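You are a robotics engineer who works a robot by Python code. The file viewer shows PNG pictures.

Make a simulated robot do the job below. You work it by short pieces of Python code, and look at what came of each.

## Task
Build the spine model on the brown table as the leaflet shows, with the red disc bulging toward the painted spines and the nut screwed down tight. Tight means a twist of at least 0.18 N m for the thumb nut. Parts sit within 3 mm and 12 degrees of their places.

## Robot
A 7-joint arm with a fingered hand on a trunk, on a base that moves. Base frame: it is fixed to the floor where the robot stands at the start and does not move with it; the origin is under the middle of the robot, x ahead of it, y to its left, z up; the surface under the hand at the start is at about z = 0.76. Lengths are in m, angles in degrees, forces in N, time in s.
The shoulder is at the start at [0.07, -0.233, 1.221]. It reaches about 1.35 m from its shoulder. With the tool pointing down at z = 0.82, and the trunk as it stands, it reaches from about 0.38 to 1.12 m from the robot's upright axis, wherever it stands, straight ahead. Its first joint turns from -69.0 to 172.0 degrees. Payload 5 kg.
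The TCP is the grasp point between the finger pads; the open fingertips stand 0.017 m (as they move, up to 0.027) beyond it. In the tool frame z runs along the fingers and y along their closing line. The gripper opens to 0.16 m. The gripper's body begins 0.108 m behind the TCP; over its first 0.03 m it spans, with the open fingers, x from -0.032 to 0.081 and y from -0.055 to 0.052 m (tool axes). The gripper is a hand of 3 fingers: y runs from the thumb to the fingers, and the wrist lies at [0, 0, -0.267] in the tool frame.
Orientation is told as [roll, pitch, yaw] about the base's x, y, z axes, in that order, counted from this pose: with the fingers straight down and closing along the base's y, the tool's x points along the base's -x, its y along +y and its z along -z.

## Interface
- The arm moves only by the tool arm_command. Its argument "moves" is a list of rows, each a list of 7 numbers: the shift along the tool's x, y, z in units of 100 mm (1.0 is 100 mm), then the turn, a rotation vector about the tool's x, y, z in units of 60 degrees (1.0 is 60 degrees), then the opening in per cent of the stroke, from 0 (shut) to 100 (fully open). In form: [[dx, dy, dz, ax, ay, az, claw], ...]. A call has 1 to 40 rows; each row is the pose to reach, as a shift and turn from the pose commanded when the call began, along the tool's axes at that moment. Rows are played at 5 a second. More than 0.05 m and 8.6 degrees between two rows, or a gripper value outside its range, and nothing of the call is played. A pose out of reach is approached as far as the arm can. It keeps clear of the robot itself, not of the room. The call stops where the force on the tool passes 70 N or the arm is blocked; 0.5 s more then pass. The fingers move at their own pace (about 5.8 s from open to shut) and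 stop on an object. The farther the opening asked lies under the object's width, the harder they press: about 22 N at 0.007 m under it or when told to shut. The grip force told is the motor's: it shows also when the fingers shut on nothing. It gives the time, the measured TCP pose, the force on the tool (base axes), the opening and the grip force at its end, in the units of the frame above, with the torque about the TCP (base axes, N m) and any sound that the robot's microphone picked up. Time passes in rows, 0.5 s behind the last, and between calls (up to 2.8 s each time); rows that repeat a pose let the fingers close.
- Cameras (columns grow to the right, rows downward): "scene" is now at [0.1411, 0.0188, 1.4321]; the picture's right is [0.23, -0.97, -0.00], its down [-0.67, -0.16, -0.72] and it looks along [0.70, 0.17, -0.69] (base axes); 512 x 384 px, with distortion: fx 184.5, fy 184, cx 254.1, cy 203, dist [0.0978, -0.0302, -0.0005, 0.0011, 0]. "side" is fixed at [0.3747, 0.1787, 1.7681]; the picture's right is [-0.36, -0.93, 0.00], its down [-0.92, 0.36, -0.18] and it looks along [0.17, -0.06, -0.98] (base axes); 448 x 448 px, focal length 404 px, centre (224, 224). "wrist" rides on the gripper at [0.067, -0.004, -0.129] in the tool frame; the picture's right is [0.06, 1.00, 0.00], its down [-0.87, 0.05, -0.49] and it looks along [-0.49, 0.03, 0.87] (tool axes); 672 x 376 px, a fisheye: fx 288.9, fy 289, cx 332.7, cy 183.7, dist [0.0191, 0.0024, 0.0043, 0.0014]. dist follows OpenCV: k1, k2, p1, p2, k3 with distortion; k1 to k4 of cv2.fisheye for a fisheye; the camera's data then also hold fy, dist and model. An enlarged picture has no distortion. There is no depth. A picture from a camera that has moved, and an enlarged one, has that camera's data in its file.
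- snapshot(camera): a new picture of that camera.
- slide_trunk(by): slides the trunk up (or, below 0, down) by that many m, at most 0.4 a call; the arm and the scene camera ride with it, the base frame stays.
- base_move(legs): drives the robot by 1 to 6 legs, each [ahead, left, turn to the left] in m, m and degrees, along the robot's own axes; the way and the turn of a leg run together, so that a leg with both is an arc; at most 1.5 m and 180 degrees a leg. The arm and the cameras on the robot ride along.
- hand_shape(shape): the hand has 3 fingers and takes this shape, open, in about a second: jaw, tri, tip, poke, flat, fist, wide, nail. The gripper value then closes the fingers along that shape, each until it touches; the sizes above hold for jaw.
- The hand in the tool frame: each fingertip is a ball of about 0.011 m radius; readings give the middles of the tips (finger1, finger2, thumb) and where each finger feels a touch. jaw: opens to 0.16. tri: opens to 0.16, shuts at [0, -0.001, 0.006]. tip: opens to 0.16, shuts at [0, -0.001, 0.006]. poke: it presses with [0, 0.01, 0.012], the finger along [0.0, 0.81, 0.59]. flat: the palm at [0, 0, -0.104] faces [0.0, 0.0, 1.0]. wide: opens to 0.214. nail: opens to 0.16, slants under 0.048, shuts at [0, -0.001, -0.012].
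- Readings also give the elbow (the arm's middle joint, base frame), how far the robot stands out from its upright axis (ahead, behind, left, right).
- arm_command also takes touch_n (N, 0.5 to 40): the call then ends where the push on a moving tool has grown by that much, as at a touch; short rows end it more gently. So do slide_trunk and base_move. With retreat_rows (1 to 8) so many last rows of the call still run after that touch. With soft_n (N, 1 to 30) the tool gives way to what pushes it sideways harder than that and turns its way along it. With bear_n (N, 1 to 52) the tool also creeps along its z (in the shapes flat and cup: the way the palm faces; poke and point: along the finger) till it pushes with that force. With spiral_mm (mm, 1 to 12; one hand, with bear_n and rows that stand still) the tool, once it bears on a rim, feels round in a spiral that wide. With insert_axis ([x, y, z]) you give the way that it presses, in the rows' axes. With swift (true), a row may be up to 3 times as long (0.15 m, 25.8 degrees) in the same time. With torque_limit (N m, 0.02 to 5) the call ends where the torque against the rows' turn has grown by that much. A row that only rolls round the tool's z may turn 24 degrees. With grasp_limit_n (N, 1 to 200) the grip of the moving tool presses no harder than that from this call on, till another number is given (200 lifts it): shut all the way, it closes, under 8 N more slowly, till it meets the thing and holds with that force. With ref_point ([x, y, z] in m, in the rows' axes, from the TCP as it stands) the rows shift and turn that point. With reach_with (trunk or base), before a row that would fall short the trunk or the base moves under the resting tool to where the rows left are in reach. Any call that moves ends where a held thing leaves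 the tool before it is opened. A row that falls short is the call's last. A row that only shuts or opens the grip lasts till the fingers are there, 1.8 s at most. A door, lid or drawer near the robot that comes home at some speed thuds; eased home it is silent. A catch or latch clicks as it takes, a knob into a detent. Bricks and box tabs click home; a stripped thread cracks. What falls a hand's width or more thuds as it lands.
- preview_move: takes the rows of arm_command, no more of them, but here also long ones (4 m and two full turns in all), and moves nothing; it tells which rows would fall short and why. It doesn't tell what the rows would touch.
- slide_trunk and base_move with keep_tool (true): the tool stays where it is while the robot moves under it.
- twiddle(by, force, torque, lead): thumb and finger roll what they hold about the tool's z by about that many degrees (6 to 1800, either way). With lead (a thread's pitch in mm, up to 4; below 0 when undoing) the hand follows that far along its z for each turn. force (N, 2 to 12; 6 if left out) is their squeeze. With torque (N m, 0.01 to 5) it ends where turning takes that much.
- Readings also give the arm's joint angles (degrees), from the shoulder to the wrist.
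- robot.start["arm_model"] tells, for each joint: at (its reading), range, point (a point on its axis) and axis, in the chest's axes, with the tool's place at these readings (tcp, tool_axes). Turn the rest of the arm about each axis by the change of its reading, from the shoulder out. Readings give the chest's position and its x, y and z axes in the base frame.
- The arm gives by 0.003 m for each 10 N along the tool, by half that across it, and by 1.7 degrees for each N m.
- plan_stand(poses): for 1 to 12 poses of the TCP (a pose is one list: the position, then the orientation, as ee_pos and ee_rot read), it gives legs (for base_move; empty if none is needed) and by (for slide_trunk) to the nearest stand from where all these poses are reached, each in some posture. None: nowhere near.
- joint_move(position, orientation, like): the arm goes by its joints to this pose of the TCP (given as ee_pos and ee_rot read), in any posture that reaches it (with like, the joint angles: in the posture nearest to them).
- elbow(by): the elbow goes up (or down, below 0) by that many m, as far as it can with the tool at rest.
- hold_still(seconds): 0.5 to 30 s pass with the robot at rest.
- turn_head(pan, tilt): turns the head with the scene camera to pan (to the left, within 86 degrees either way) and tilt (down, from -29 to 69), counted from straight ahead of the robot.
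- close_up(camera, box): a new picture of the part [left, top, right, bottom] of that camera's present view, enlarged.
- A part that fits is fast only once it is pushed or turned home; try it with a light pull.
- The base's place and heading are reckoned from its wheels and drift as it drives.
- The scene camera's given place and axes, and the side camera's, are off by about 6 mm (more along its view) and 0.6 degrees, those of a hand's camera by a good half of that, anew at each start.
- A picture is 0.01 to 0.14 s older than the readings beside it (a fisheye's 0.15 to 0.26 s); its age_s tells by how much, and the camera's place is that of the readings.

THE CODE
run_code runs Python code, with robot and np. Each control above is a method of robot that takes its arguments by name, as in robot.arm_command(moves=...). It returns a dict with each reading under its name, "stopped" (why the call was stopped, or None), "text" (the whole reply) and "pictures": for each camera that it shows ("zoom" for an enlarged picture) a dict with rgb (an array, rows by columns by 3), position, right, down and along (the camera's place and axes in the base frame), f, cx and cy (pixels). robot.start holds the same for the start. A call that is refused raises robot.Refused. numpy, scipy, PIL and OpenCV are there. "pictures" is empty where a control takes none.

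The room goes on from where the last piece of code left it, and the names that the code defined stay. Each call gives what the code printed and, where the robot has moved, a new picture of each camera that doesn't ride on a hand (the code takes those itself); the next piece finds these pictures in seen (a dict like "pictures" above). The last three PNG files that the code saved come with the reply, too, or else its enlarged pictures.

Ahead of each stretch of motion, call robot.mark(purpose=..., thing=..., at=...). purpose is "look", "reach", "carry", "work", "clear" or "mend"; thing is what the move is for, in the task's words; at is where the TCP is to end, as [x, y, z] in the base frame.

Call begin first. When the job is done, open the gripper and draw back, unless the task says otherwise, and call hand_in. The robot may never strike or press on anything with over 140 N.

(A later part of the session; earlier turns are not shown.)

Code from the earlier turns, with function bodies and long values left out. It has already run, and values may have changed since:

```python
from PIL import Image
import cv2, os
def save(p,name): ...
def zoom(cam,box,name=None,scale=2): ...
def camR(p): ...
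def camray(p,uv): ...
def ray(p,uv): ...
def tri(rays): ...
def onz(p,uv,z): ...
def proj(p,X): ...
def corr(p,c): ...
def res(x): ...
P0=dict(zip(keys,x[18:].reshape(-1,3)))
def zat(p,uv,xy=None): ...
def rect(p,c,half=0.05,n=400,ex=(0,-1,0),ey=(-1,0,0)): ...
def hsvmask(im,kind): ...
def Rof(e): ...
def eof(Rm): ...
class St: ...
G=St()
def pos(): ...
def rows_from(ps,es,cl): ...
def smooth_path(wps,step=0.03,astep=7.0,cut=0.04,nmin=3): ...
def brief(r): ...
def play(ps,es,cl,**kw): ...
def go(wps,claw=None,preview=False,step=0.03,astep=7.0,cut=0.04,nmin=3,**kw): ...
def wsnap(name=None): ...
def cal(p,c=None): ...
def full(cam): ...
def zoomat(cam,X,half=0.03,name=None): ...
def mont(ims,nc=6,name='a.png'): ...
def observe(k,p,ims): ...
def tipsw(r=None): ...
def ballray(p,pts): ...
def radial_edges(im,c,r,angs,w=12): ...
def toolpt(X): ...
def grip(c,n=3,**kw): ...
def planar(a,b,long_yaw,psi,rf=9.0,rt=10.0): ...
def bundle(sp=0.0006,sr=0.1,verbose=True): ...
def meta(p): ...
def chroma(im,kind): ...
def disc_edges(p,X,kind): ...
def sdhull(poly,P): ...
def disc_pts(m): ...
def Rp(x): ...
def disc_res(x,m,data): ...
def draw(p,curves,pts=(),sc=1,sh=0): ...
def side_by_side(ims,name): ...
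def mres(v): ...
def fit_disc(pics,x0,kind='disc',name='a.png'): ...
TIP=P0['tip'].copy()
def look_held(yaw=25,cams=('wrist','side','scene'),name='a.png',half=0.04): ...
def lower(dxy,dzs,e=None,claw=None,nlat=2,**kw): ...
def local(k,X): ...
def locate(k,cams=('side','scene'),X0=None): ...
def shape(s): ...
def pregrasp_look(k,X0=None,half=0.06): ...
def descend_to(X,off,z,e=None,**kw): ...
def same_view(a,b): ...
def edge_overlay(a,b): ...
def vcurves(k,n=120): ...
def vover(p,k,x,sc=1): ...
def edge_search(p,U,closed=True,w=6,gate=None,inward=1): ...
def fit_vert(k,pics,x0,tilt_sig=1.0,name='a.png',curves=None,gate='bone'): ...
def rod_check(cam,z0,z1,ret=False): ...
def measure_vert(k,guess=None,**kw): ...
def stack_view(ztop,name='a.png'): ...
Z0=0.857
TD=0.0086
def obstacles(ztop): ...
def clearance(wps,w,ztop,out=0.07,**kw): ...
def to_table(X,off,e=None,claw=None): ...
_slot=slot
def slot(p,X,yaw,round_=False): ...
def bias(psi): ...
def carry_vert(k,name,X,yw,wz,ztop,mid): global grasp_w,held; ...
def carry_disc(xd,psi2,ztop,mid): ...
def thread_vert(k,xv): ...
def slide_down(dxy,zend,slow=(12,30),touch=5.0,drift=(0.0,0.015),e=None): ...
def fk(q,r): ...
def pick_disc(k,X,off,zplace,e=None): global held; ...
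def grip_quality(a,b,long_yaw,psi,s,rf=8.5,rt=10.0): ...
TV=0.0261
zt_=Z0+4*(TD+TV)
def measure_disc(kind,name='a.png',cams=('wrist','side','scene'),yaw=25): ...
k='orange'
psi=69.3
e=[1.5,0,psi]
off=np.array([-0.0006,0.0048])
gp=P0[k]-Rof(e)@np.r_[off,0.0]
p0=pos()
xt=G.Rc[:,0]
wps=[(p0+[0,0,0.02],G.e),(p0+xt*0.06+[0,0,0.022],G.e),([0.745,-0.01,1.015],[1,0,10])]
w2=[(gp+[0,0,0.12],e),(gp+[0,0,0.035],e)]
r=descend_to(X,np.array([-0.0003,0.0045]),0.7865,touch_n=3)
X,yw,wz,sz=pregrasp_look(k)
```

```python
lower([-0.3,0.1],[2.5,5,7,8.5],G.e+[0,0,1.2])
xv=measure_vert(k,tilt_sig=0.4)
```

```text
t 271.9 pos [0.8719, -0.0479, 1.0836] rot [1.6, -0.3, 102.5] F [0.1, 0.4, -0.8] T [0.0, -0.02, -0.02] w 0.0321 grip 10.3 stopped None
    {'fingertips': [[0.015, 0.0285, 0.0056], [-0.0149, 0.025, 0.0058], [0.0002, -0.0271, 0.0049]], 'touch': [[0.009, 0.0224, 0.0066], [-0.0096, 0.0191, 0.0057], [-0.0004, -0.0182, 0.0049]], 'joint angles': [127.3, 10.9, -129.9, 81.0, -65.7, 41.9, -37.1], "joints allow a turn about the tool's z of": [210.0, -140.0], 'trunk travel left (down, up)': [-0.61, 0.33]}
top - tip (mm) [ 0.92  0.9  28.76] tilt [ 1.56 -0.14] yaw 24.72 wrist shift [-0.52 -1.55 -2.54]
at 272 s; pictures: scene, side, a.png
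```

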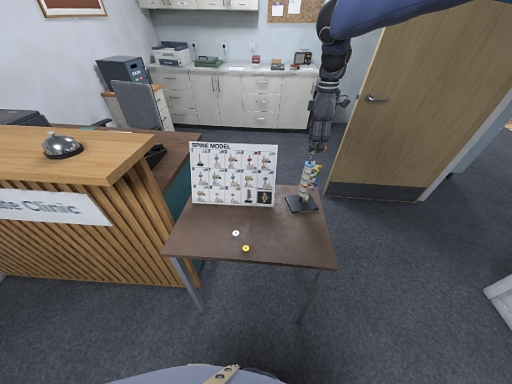

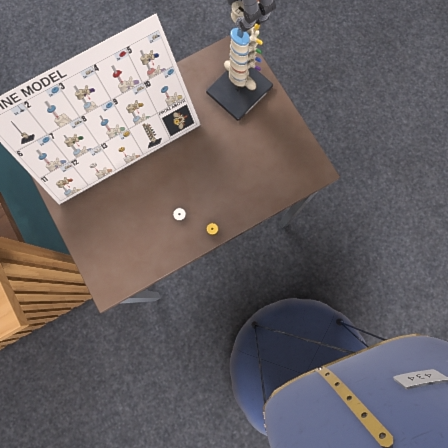

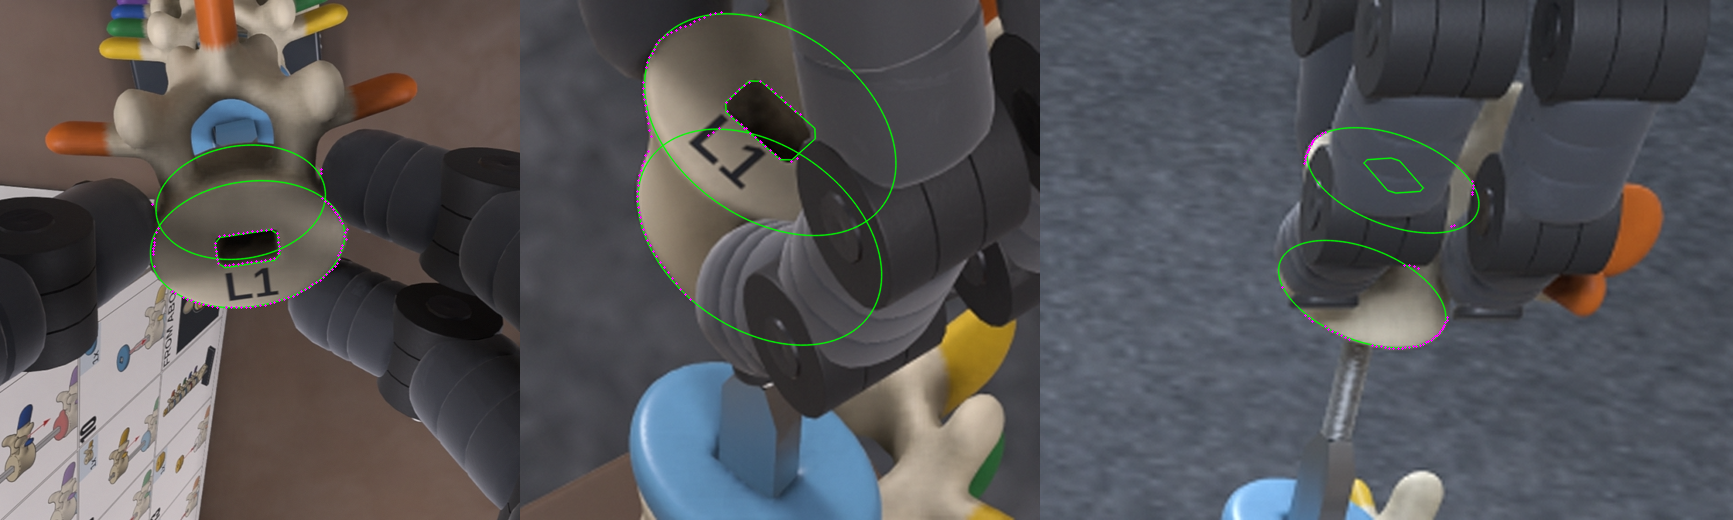

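```python
lower([-0.7,-1.2],[0.7,1.6,3,5,7,10,14,18,22,26],touch_n=3.0)
xv=measure_vert(k,tilt_sig=0.4); zoomat('wrist',xv[:3],0.02,'b.png');
```

```text
t 274.3 pos [0.8704, -0.0513, 1.0585] rot [1.6, -0.2, 102.5] F [0.1, -0.2, 0.2] T [0.01, 0.03, 0.02] w 0.0321 grip 10.3 stopped None
    {'fingertips': [[0.015, 0.0285, 0.0056], [-0.0149, 0.025, 0.0058], [0.0002, -0.0271, 0.0049]], 'touch': [[0.0088, 0.0221, 0.006], [-0.0093, 0.0187, 0.0066], [-0.0001, -0.0177, 0.0057]], 'joint angles': [125.7, 11.6, -129.5, 82.4, -64.7, 39.6, -35.9], "joints allow a turn about the tool's z of": [210.0, -140.0], 'trunk travel left (down, up)': [-0.61, 0.33]}
top - tip (mm) [-1.02 -1.01  2.52] tilt [ 1.41 -0.02] yaw 24.81 wrist shift [-0.36 -0.6  -2.6 ]
at 274 s; pictures: scene, side, a.png, b.png
```

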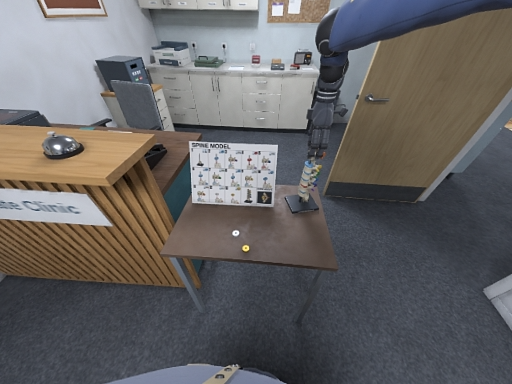

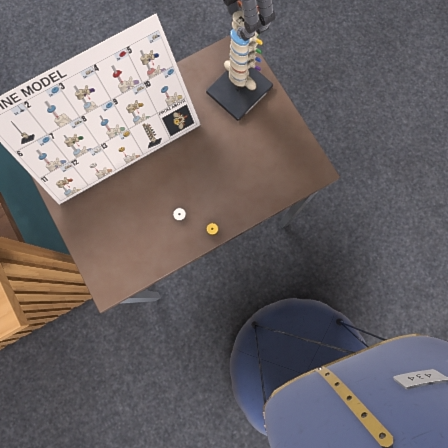

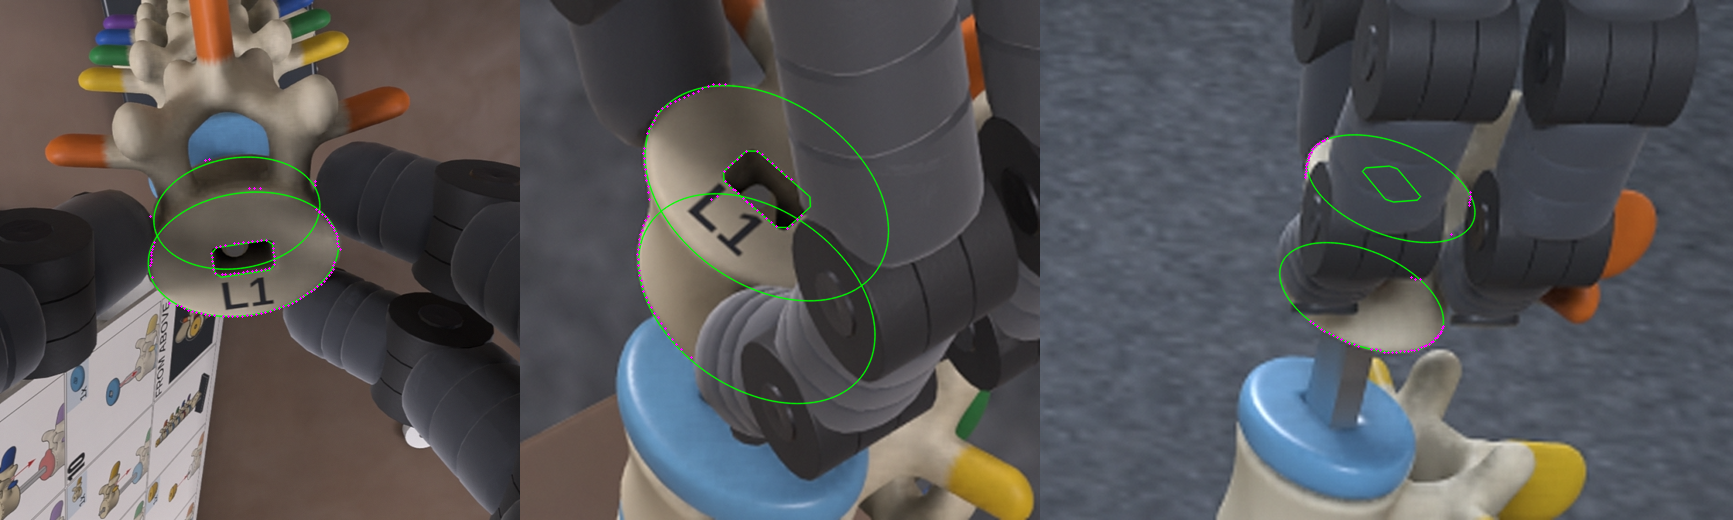

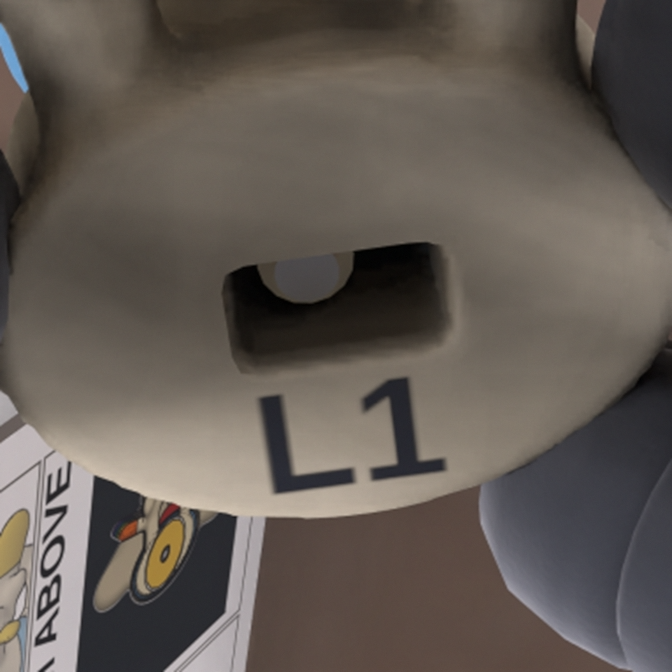

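```python
zt_=Z0+5*(TD+TV)
r=slide_down([1.4,0.65],pos()[2]-0.027,slow=(3,20),drift=(0,0.0))
xv=measure_vert(k,name='b.png',tilt_sig=0.4); print(xv[2]-zt_)
if xv[2]-zt_<0.004:
    robot.mark(purpose='clear',thing='orange vertebra L1',at=[0.74,0.05,1.05])
    grip(37,2)
    stack_view(zt_)
for kk in ('washer','nut'): o,ims=locate(kk)
```

```text
t 276.3 pos [0.8711, -0.0507, 1.0313] rot [1.6, -0.2, 102.5] F [-0.1, -1.0, 0.9] T [-0.02, 0.03, 0.04] w 0.0321 grip 9.7 stopped None
    {'fingertips': [[0.015, 0.0285, 0.0056], [-0.0149, 0.025, 0.0058], [0.0002, -0.0271, 0.0049]], 'touch': [[0.009, 0.022, 0.0056], [-0.0096, 0.019, 0.0059], [0.0008, -0.0179, 0.0052]], 'joint angles': [123.9, 11.8, -129.4, 82.8, -63.8, 37.7, -35.2], "joints allow a turn about the tool's z of": [210.0, -140.0], 'trunk travel left (down, up)': [-0.61, 0.33]}
top - tip (mm) [  0.15   0.06 -23.52] tilt [ 0.11 -0.68] yaw 24.96 wrist shift [-0.6  -1.53 -2.56]
0.00011556599296280723
t 277.7 pos [0.8711, -0.0507, 1.0309] rot [1.4, -0.2, 102.7] F [0.0, -0.4, 0.0] T [-0.01, 0.0, 0.0] w 0.0584 grip 0.0 stopped None
    {'mean force': [0.12, -0.15, 0.55], 'fingertips': [[0.0151, 0.0399, 0.0057], [-0.0146, 0.0395, 0.0054], [-0.0002, -0.0411, 0.0047]], 'joint angles': [123.9, 11.8, -129.4, 82.8, -63.8, 37.6, -35.1], "joints allow a turn about the tool's z of": [210.0, -140.0], 'trunk travel left (down, up)': [-0.61, 0.33]}
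washer side (array([0.6063, 0.21  , 0.7705]), array([0., 0.]), np.float64(98.0), array([7.4, 7.3]))
washer scene (array([0.6064, 0.21  , 0.7705]), array([ 0.1, -0. ]), np.float64(179.5), array([7.5, 7.4]))
nut side (array([0.5406, 0.146 , 0.7748]), array([ 0., -0.]), np.float64(146.0), array([7., 7.]))
nut scene (array([0.5406, 0.146 , 0.7748]), array([ 0. , -0.1]), np.float64(12.9), array([7.1, 7. ]))
at 278 s; pictures: scene, side, b.png, a.png
```

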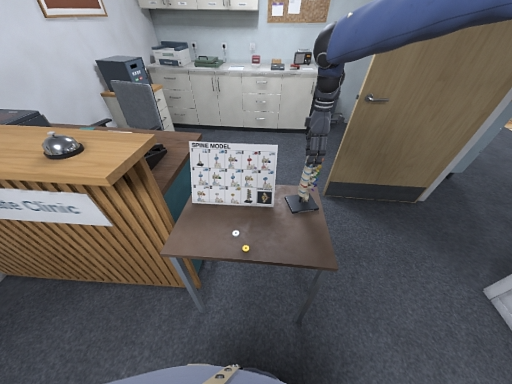

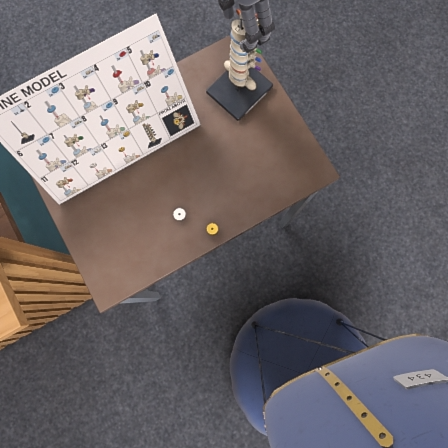

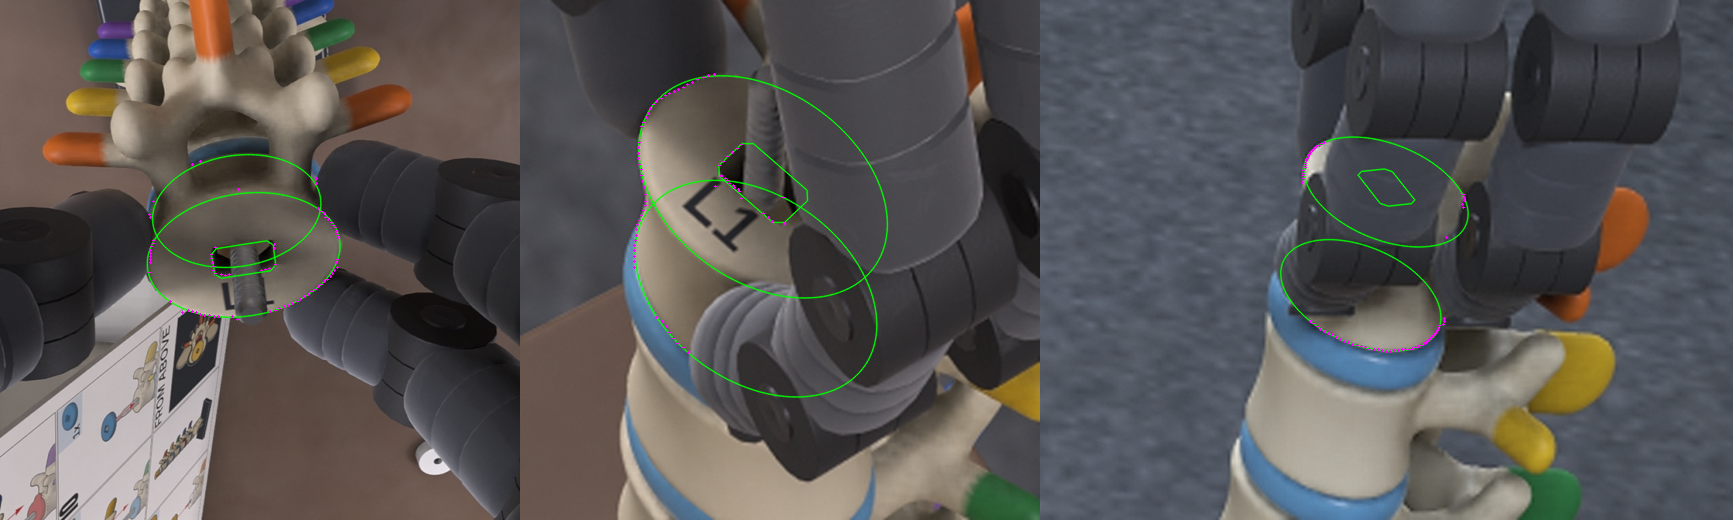

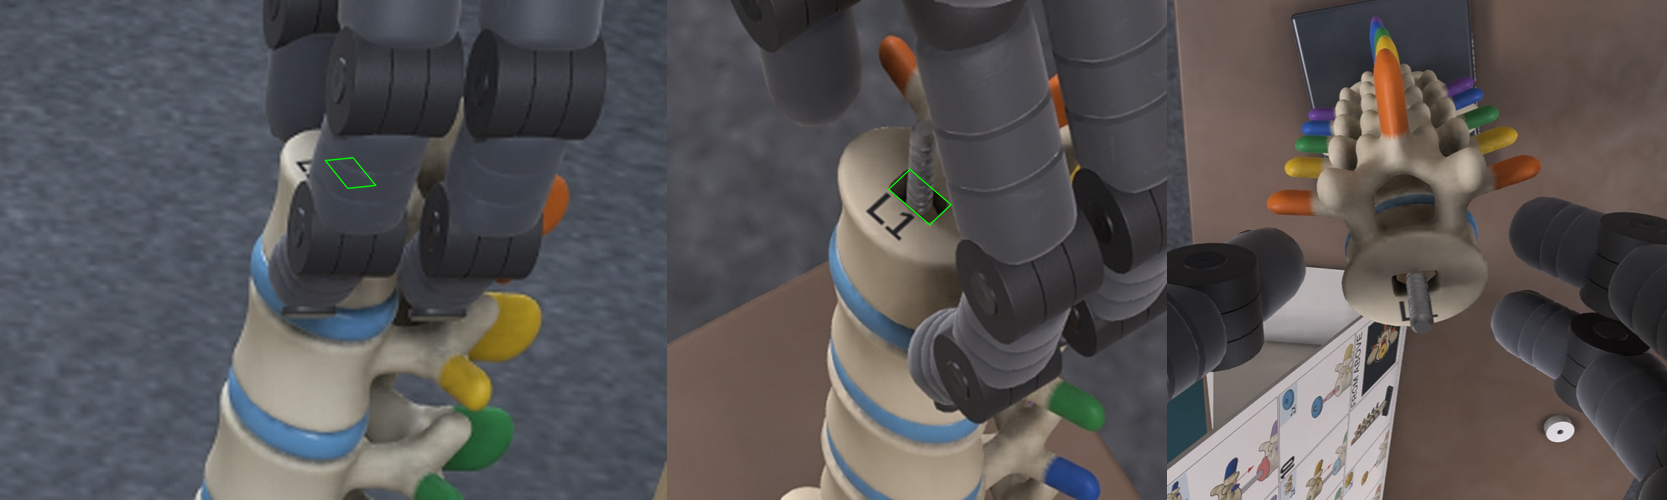

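```python
k='washer'; psi=15.0; e=[0.6,0,psi]
off=np.array([0.0,0.0028]); gp=P0[k]-Rof(e)@np.r_[off,0.0]; gp[2]=0.7597
p0=pos(); xt=G.Rc[:,0]
wps=[(p0+[0,0,0.06],G.e),(p0-xt*0.04+[-0.03,0,0.062],G.e+[0,0,-3]),([0.745,0.06,1.04],[1,0,80])]
w2=[(gp+[0,0,0.10],e),(gp+[0,0,0.028],e)]
clearance(wps,0.06,zt_,out=0.055,step=0.025)
r=go(wps+w2+[(gp,e)],preview=True)
assert 'every row' in r['text']
go(wps,42,step=0.025)
robot.mark(purpose='reach',thing='white washer',at=[float(v) for v in gp])
shape('nail')
go(w2,23,nmin=22,cut=0.06)
X,yw,wz,sz=pregrasp_look(k,half=0.05)
zoomat('scene',np.r_[TIP[:2],0.93],0.15,'b.png');
```

```text
rod [25 26 28 28 24 33 44 54 62 73 83 87]
stack [ 2  4 22 39 41 38 39 42 47 57 66 71]
leaf [117 118 121 117 110 106 104 105 106 110 113 115]
23 every row is in reach
fingertips at the last pose, as now bent (base frame): [[0.583, 0.244, 0.753], [0.612, 0.251, 0.753], [0.618, 0.169, 0.753]]
t 280.5 pos [0.7444, 0.0615, 1.0371] rot [0.9, 0.2, 79.7] F [0.0, 0.2, 0.5] T [-0.01, -0.01, -0.02] w 0.0668 grip 0.0 stopped None
    {'fingertips': [[0.0147, 0.0435, 0.0055], [-0.0149, 0.0438, 0.0068], [-0.0006, -0.0461, 0.0053]], 'joint angles': [123.4, 11.3, -115.8, 97.3, -67.6, 30.7, 4.7], "joints allow a turn about the tool's z of": [170.0, -190.0], 'trunk travel left (down, up)': [-0.61, 0.33]}
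t 281.4 pos [0.7444, 0.0612, 1.0372] rot [0.9, 0.1, 79.7] F [0.7, -0.5, -1.3] T [-0.01, 0.01, 0.01] w 0.1599 grip 0.1 stopped None
    {'fingertips': [[0.0149, 0.0886, 0.0068], [-0.0144, 0.0898, 0.0075], [0.0004, -0.0903, 0.0061]], 'joint angles': [123.4, 11.3, -115.8, 97.2, -67.6, 30.8, 4.6], 'trunk travel left (down, up)': [-0.61, 0.33]}
t 286.3 pos [0.6093, 0.2079, 0.7926] rot [0.4, 0.1, 14.9] F [0.1, 0.7, 0.3] T [0.01, 0.02, 0.01] w 0.0371 grip 0.1 stopped None
    {'fingertips': [[0.0155, 0.0292, -0.012], [-0.0144, 0.0291, -0.0117], [0.0002, -0.0304, -0.0128]], 'joint angles': [101.3, -1.0, -111.2, 102.2, -66.5, 6.5, 87.5], "joints allow a turn about the tool's z of": [90.0, -250.0], 'trunk travel left (down, up)': [-0.61, 0.33]}
wrist sees [0.605  0.2084 0.7705] [-1.3 -1.6  0. ] 101.8 [7.1 7.1] tool [0.004  0.0015 0.0221]
at 286 s; pictures: scene, side, a.png, b.png
```

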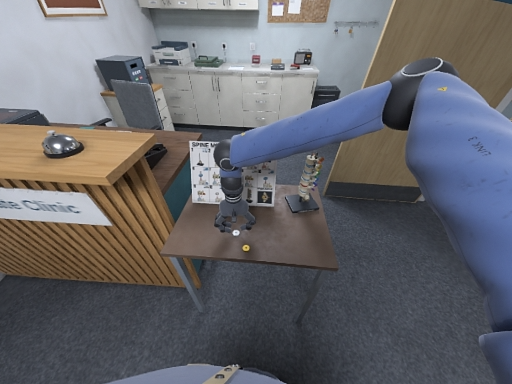

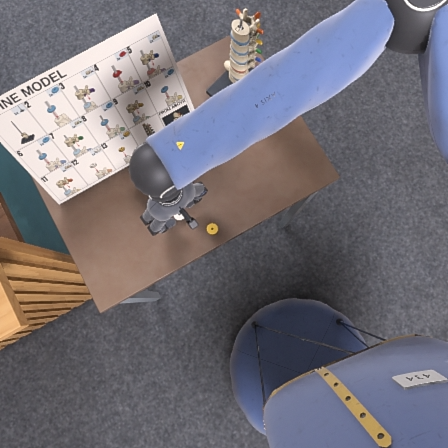

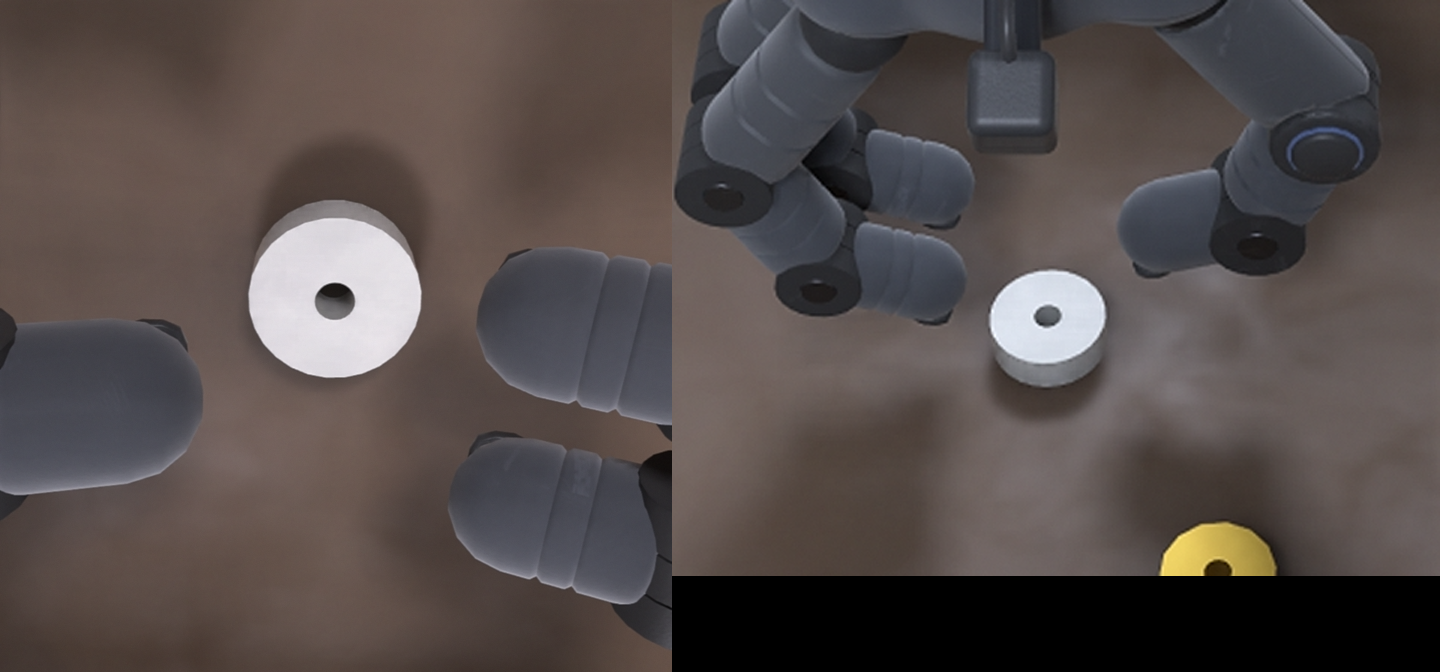

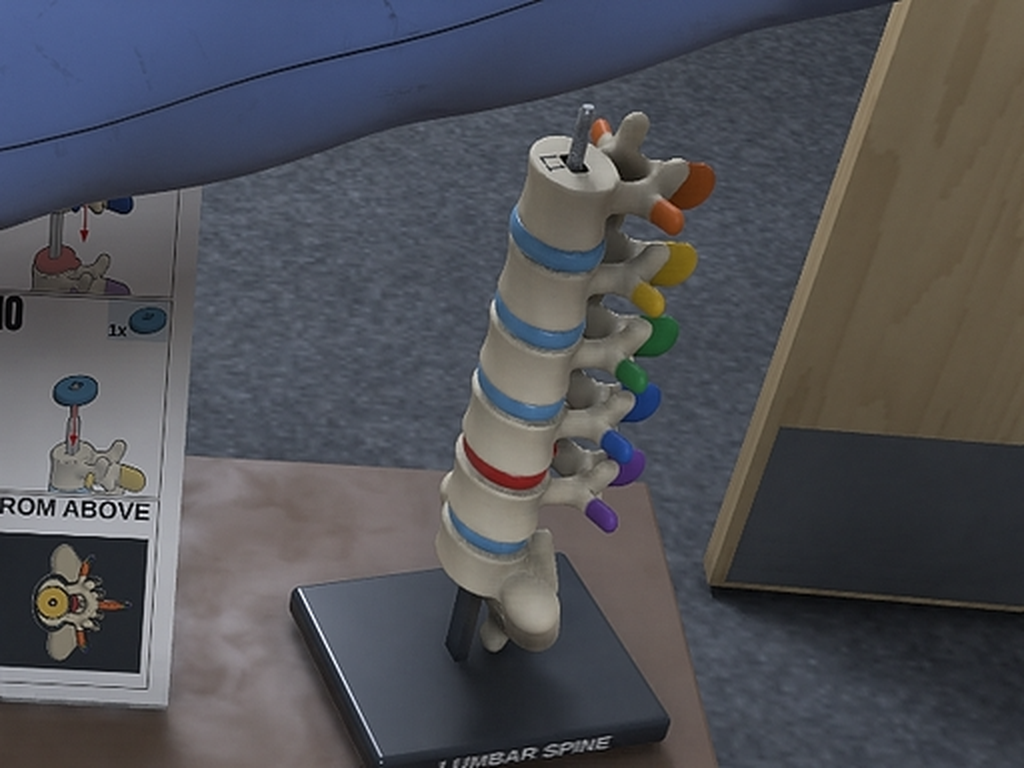

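```python
r=to_table(X,off)
assert pos()[2]<0.7635
grip(0,3,grasp_limit_n=5,bear_n=3)
X,yw,wg,sz=pregrasp_look(k,half=0.04)
robot.mark(purpose='carry',thing='white washer',at=[0.866,-0.051,1.033])
p0=pos(); play([p0+[0,0,d] for d in (0.004,0.012,0.020,0.028)],[G.e]*4,0)
wz=zoomat('wrist',pos()+[0,0,0.005],0.04)
Image.fromarray(edge_overlay(wg,wz)).save('b.png')
```

```text
t 289.0 pos [0.6047, 0.2061, 0.7593] rot [0.3, 0.1, 14.8] F [0.0, 0.0, 0.1] T [-0.01, 0.01, 0.01] w 0.0371 grip 0.0 stopped stopped in row 11: the force on the tool changed by as much as was asked; the commanded pose now lies on the row's line, as far along as the tool got
    {'fingertips': [[0.0155, 0.0292, -0.012], [-0.0144, 0.0291, -0.0117], [0.0002, -0.0304, -0.0128]], 'touch': [None, None, [-0.0007, -0.0305, -0.001]], 'joint angles': [98.9, -1.2, -112.5, 101.8, -65.7, 4.1, 87.2], "joints allow a turn about the tool's z of": [90.0, -240.0], 'trunk travel left (down, up)': [-0.609, 0.331], 'stopped in row 11': "the force on the tool changed by as much as was asked; the commanded pose now lies on the row's line, as far along as the tool got"}
t 291.1 pos [0.6051, 0.2066, 0.758] rot [0.4, 0.0, 14.9] F [0.9, -0.2, 3.6] T [0.01, -0.01, 0.01] w 0.0186 grip 4.9 stopped None
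    {'mean force': [0.67, 0.16, 2.96], 'fingertips': [[0.0153, 0.0155, -0.0127], [-0.0149, 0.0207, -0.0126], [-0.0005, -0.0238, -0.012]], 'touch': [[0.0089, 0.0072, -0.0077], [-0.0118, 0.0141, -0.0078], [-0.0023, -0.0164, -0.0093]], 'joint angles': [98.9, -1.2, -112.5, 101.8, -65.7, 4.0, 87.2], "joints allow a turn about the tool's z of": [90.0, -240.0], 'trunk travel left (down, up)': [-0.609, 0.331]}
wrist sees [0.6071 0.2095 0.7705] [ 0.8 -0.5  0. ] 13.2 [7.2 7.2] tool [-0.0027  0.0024 -0.0125]
t 292.5 pos [0.6045, 0.2066, 0.7848] rot [0.4, 0.0, 14.8] F [-0.5, -0.3, 0.7] T [0.02, 0.03, 0.0] w 0.0183 grip 5.1 stopped None
    {'fingertips': [[0.0153, 0.0155, -0.0127], [-0.0149, 0.0207, -0.0126], [-0.0005, -0.0238, -0.012]], 'touch': [[0.0092, 0.0083, -0.0075], [-0.0107, 0.0127, -0.0098], [-0.0019, -0.0144, -0.0112]], 'joint angles': [100.4, -0.7, -110.8, 102.7, -67.0, 5.5, 87.7], "joints allow a turn about the tool's z of": [90.0, -260.0], 'trunk travel left (down, up)': [-0.609, 0.331]}
at 292 s; pictures: scene, side, a.png, b.png
```

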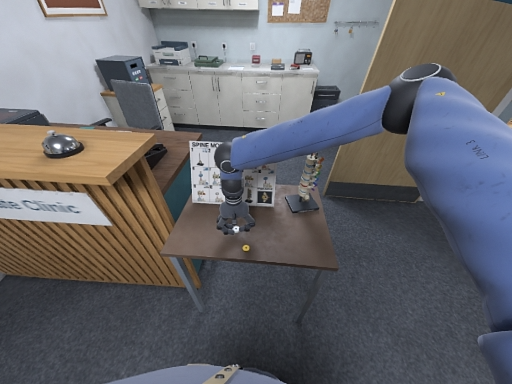

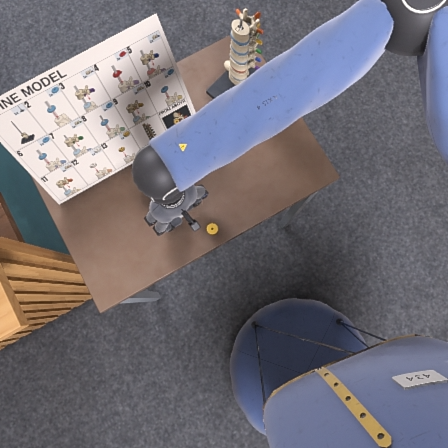

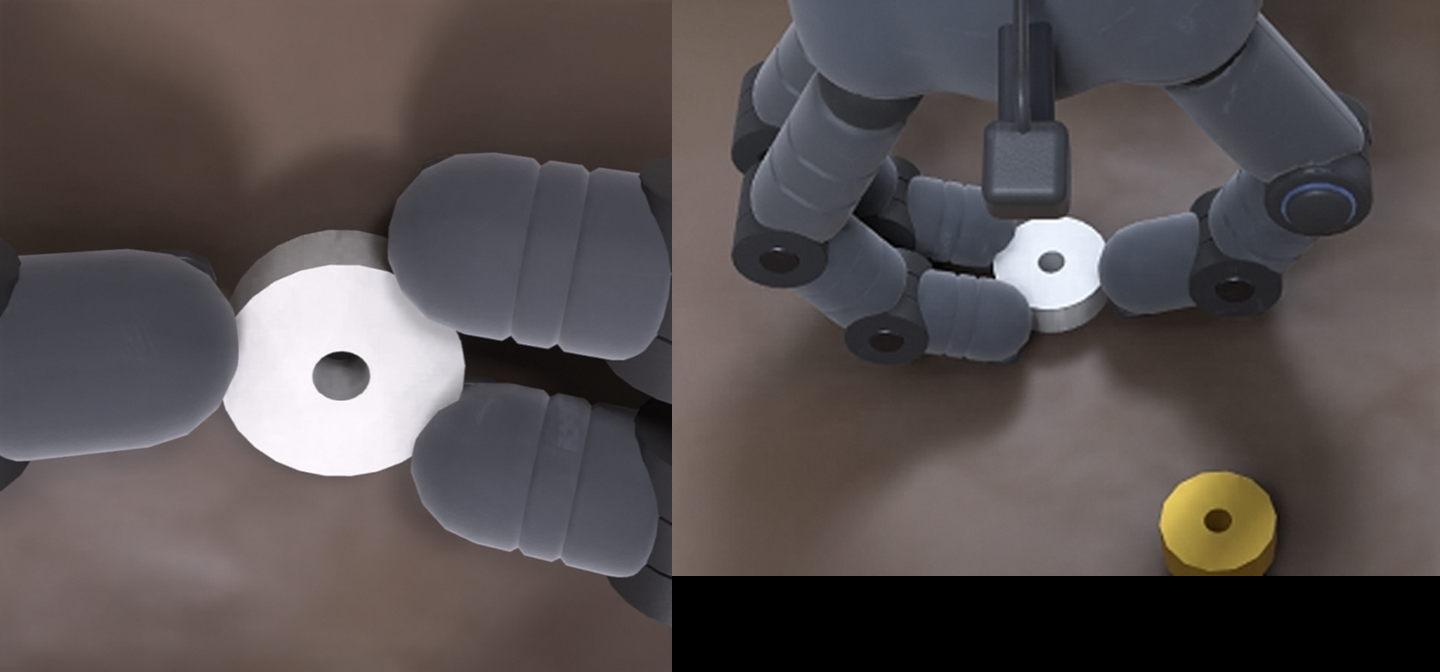

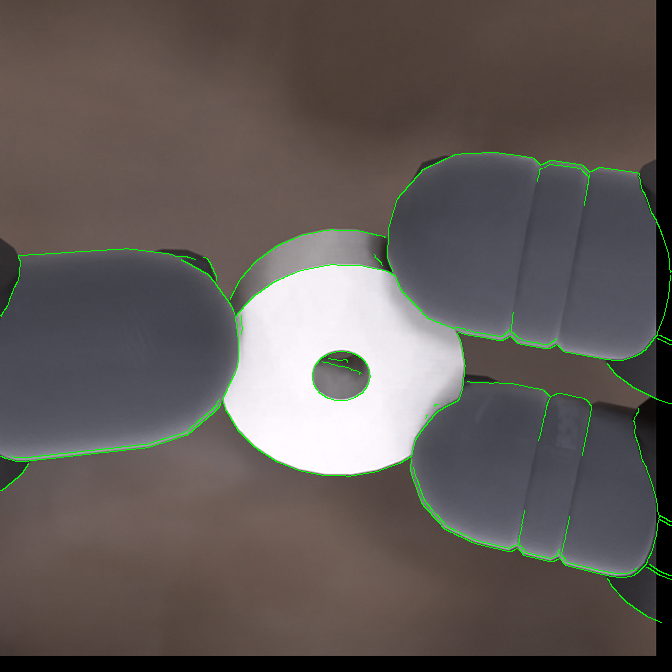

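```python
held=np.array([-0.003,0.0024,-0.0117])
def measure_round(r_out,h,name='a.png'):
    X0=pos()+Rof(G.last['ee_rot'])@held-bias(G.e[2]); rays={}; ims=[]; pics={}
    for cam in ('wrist','side','scene'):
        z=zoomat(cam,X0-[0,0,0.008],0.03 if cam!='wrist' else 0.04); p=cal(z); pics[cam]=p; best=None
        for thr in (0.86,0.78,0.7,0.6,0.5):
            X,_,s_,im=_slot(p,X0,0,thr=thr)
            if X is not None and abs(s_[0]-6.9)<0.8 and abs(s_[1]-6.9)<0.8 and (best is None or abs(s_.mean()-6.8)<abs(best[1].mean()-6.8)): best=(X,s_)
        if best is None: print(cam,'none'); continue
        rays[cam]=ray(p,proj(p,best[0])[0]); print(cam,np.round((best[0]-TIP)*1000,2),np.round(best[1],1))
    X=X0
    if 'side' in rays and 'scene' in rays:
        X,er=tri([rays['side'],rays['scene']]); print('hole top - tip',np.round((X-TIP)*1000,2),er)
    t=np.linspace(0,2*np.pi,60); c=np.c_[np.cos(t),np.sin(t),0*t]
    for cam,p in pics.items():
        Xc=X
        if cam=='wrist' and cam in rays: o,d=rays[cam]; Xc=o+d*((X[2]-o[2])/d[2])
        ims.append(draw(p,[Xc+c*r_out,Xc+c*r_out-[0,0,h],Xc+c*0.0034,TIP+Xc-X+c*0.002],(),500/p['rgb'].shape[0]))
    side_by_side(ims,name); return X
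e2=[G.e[0],G.e[1],-48.0]; hover=TIP+[0,0,0.0102+0.011]-Rof(e2)@held+bias(-48); p0=pos()
go([(p0+[0,0,0.06],G.e),([0.75,0.02,hover[2]+0.025],G.e+(np.array(e2)-G.e)*0.8),(hover+[0,0,0.025],e2),(hover,e2)],0)
Xw=measure_round(0.015,0.0102)
```

```text
t 297.1 pos [0.8624, -0.0511, 1.0631] rot [0.6, 0.1, -47.9] F [0.7, 0.0, 0.3] T [-0.01, -0.03, 0.0] w 0.0183 grip 4.9 stopped None
    {'fingertips': [[0.0153, 0.0155, -0.0127], [-0.0149, 0.0207, -0.0126], [-0.0005, -0.0238, -0.012]], 'touch': [[0.009, 0.0079, -0.007], [-0.0114, 0.0129, -0.01], [-0.0026, -0.0135, -0.0111]], 'joint angles': [123.4, 15.0, -122.3, 84.0, -70.4, 33.7, 113.8], "joints allow a turn about the tool's z of": [60.0, -300.0], 'trunk travel left (down, up)': [-0.609, 0.331]}
wrist [ 0.64 -2.14 21.68] [6.9 6.8]
side [-1.72 -1.58 21.68] [6.8 6.8]
scene [-3.3  -1.87 21.68] [6.8 6.6]
hole top - tip [-0.82 -2.05 20.45] [0.06, 0.06]
at 297 s; pictures: scene, side, a.png
```

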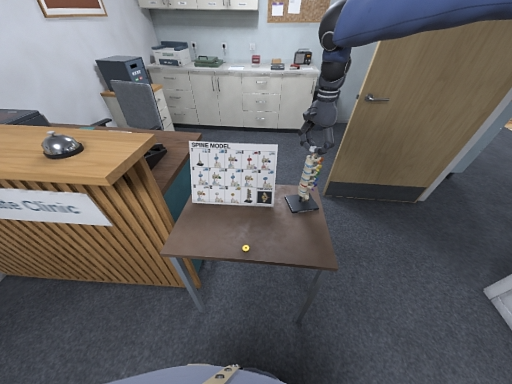

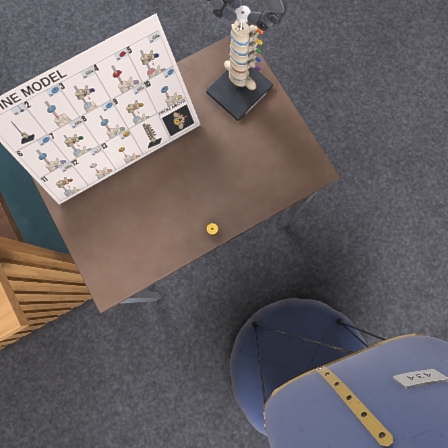

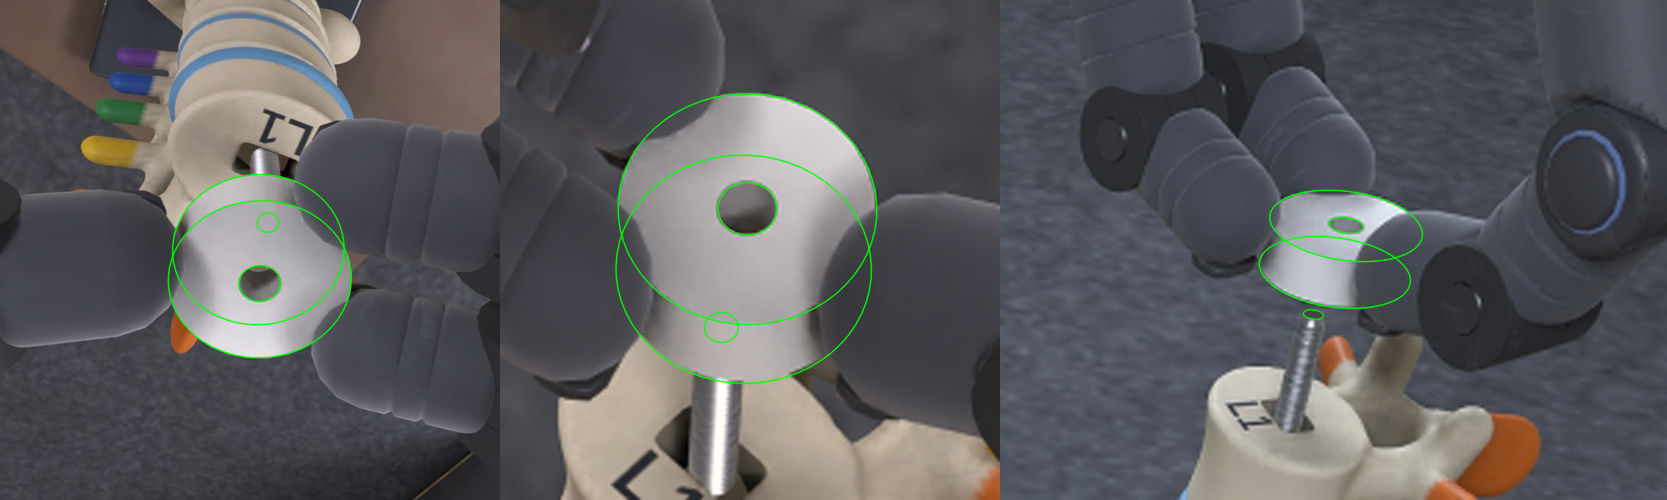

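```python
def tip_crop(name='b.png'):
    z=zoomat('scene',TIP,0.03); p=cal(z); u=proj(p,TIP)[0]; x0,y0=int(u[0])-30,int(u[1])-25
    im=cv2.resize(z['rgb'][y0:y0+60,x0:x0+60],None,fx=8,fy=8,interpolation=cv2.INTER_CUBIC); im2=im.copy()
    t=np.linspace(0,2*np.pi,40); c=np.c_[np.cos(t),np.sin(t),0*t]
    for Cv in (TIP+c*0.00195,TIP-[0,0,0.002]+c*0.003):
        cv2.polylines(im2,[np.round((proj(p,Cv)-[x0,y0])*8).astype(np.int32)],True,(0,255,0),1,cv2.LINE_AA)
    side_by_side([im,im2],name); print('px per mm',8*p['f']/1000/np.dot(TIP-p['position'],camR(p)[:,2]),'tip at',(u-[x0,y0])*8)
tip_crop()
```

```text
px per mm 29.914725562307204 tip at [246.0752 203.1929]
at 297 s; pictures: b.png
```

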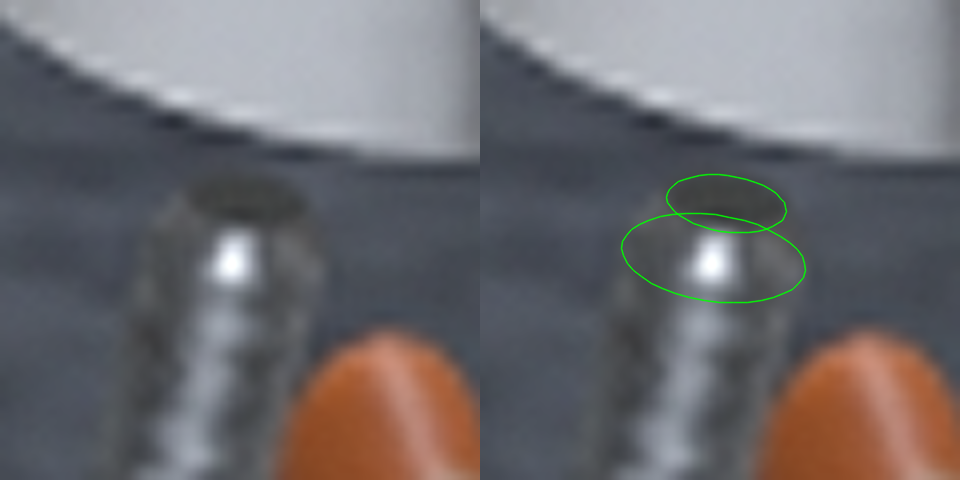

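```python
lower([0.8,2.05],[2,4.5,6.2,7.2])
Xw=measure_round(0.015,0.0102)
```

```text
t 298.1 pos [0.8637, -0.0498, 1.056] rot [0.6, 0.1, -47.9] F [0.3, 0.1, 0.4] T [-0.01, 0.04, 0.0] w 0.0183 grip 5.0 stopped None
    {'fingertips': [[0.0153, 0.0155, -0.0127], [-0.0149, 0.0207, -0.0126], [-0.0005, -0.0238, -0.012]], 'touch': [[0.0091, 0.0084, -0.0061], [-0.0113, 0.0129, -0.0104], [-0.0014, -0.0139, -0.0112]], 'joint angles': [122.8, 15.0, -122.2, 84.1, -70.1, 33.1, 114.1], "joints allow a turn about the tool's z of": [60.0, -300.0], 'trunk travel left (down, up)': [-0.609, 0.331]}
wrist [ 0.55 -1.86 14.58] [6.9 6.7]
side [-1.05 -0.36 14.58] [6.8 6.7]
scene [-2.79 -0.47 14.58] [6.7 6.4]
hole top - tip [-0.15 -0.74 13.28] [0.03, 0.03]
at 298 s; pictures: scene, side, a.png
```

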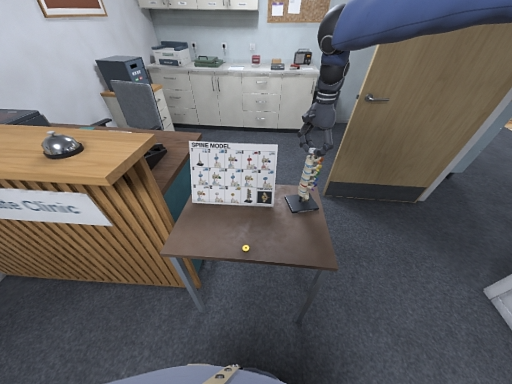

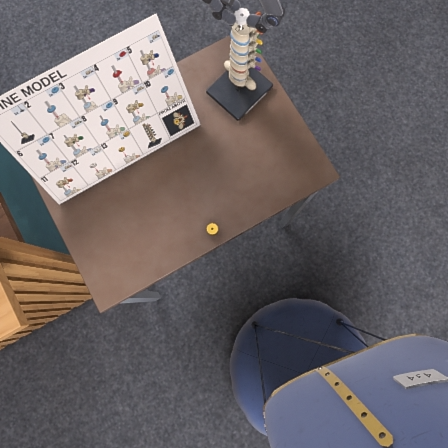

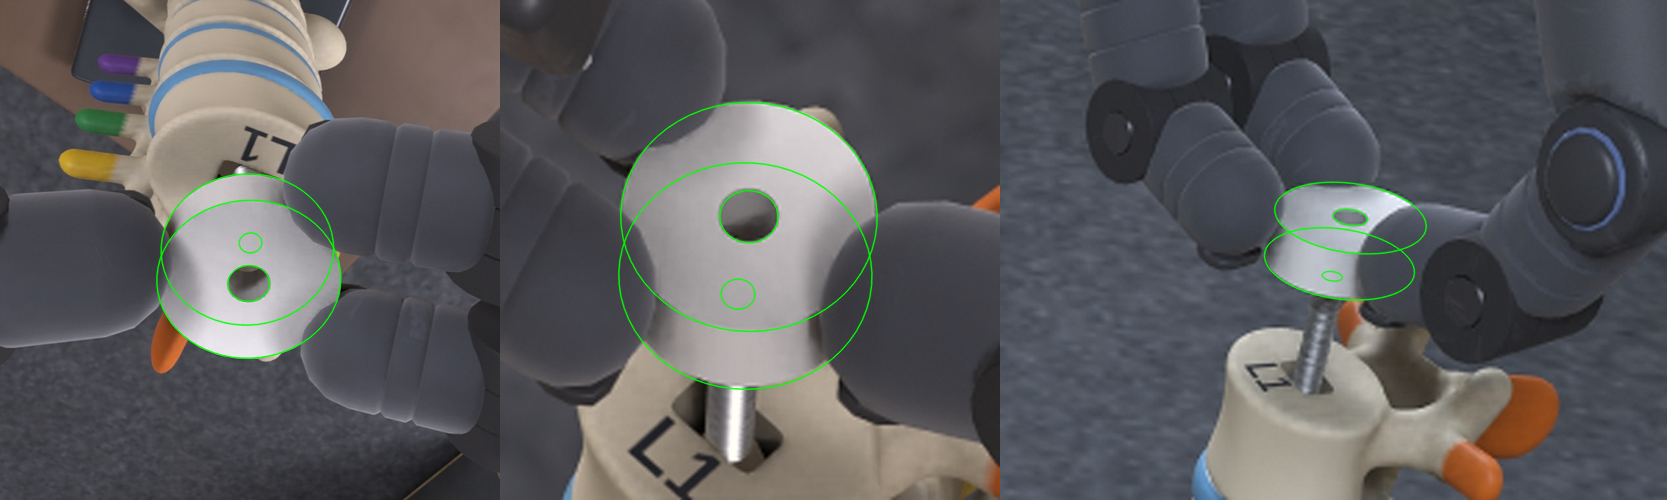

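```python
z0=pos()[2]
r=lower([0.15,0.8],[1,2,3.5,5,7,10,13,16,19,22,24,25.7],touch_n=3.5,soft_n=1)
Xw=measure_round(0.015,0.0102,'b.png')
if z0-pos()[2]>0.02:
    robot.mark(purpose='clear',thing='white washer',at=[0.76,0.02,1.07])
    grip(24,2)
    stack_view(zt_+0.0102)
o,ims=locate('nut')
```

```text
t 300.9 pos [0.8654, -0.0475, 1.03] rot [0.7, 0.1, -47.9] F [-0.2, 0.2, 0.1] T [-0.01, -0.02, 0.0] w 0.018 grip 5.3 stopped None
    {'fingertips': [[0.0153, 0.0155, -0.0127], [-0.015, 0.021, -0.0117], [-0.0005, -0.0238, -0.012]], 'touch': [[0.0088, 0.0078, -0.0064], [-0.011, 0.0137, -0.0099], [-0.0009, -0.0139, -0.0108]], 'joint angles': [121.0, 15.3, -122.0, 84.7, -69.3, 31.1, 114.8], "joints allow a turn about the tool's z of": [60.0, -300.0], 'trunk travel left (down, up)': [-0.609, 0.331]}
wrist none
side none
scene none
t 302.5 pos [0.8653, -0.0475, 1.03] rot [0.7, 0.1, -47.9] F [-0.9, 0.2, 0.8] T [0.03, -0.01, -0.01] w 0.037 grip 0.0 stopped None
    {'mean force': [0.03, 0.3, -0.04], 'fingertips': [[0.0154, 0.0308, -0.0123], [-0.0148, 0.0285, -0.011], [0.0002, -0.0306, -0.0131]], 'joint angles': [121.0, 15.3, -122.0, 84.7, -69.3, 31.1, 114.8], "joints allow a turn about the tool's z of": [60.0, -300.0], 'trunk travel left (down, up)': [-0.609, 0.331]}
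nut side (array([0.5406, 0.146 , 0.7748]), array([ 0., -0.]), np.float64(133.9), array([7., 7.]))
nut scene (array([0.5407, 0.146 , 0.7748]), array([ 0.1, -0.1]), np.float64(26.7), array([7.1, 7.1]))
at 303 s; pictures: scene, side, b.png, a.png
```

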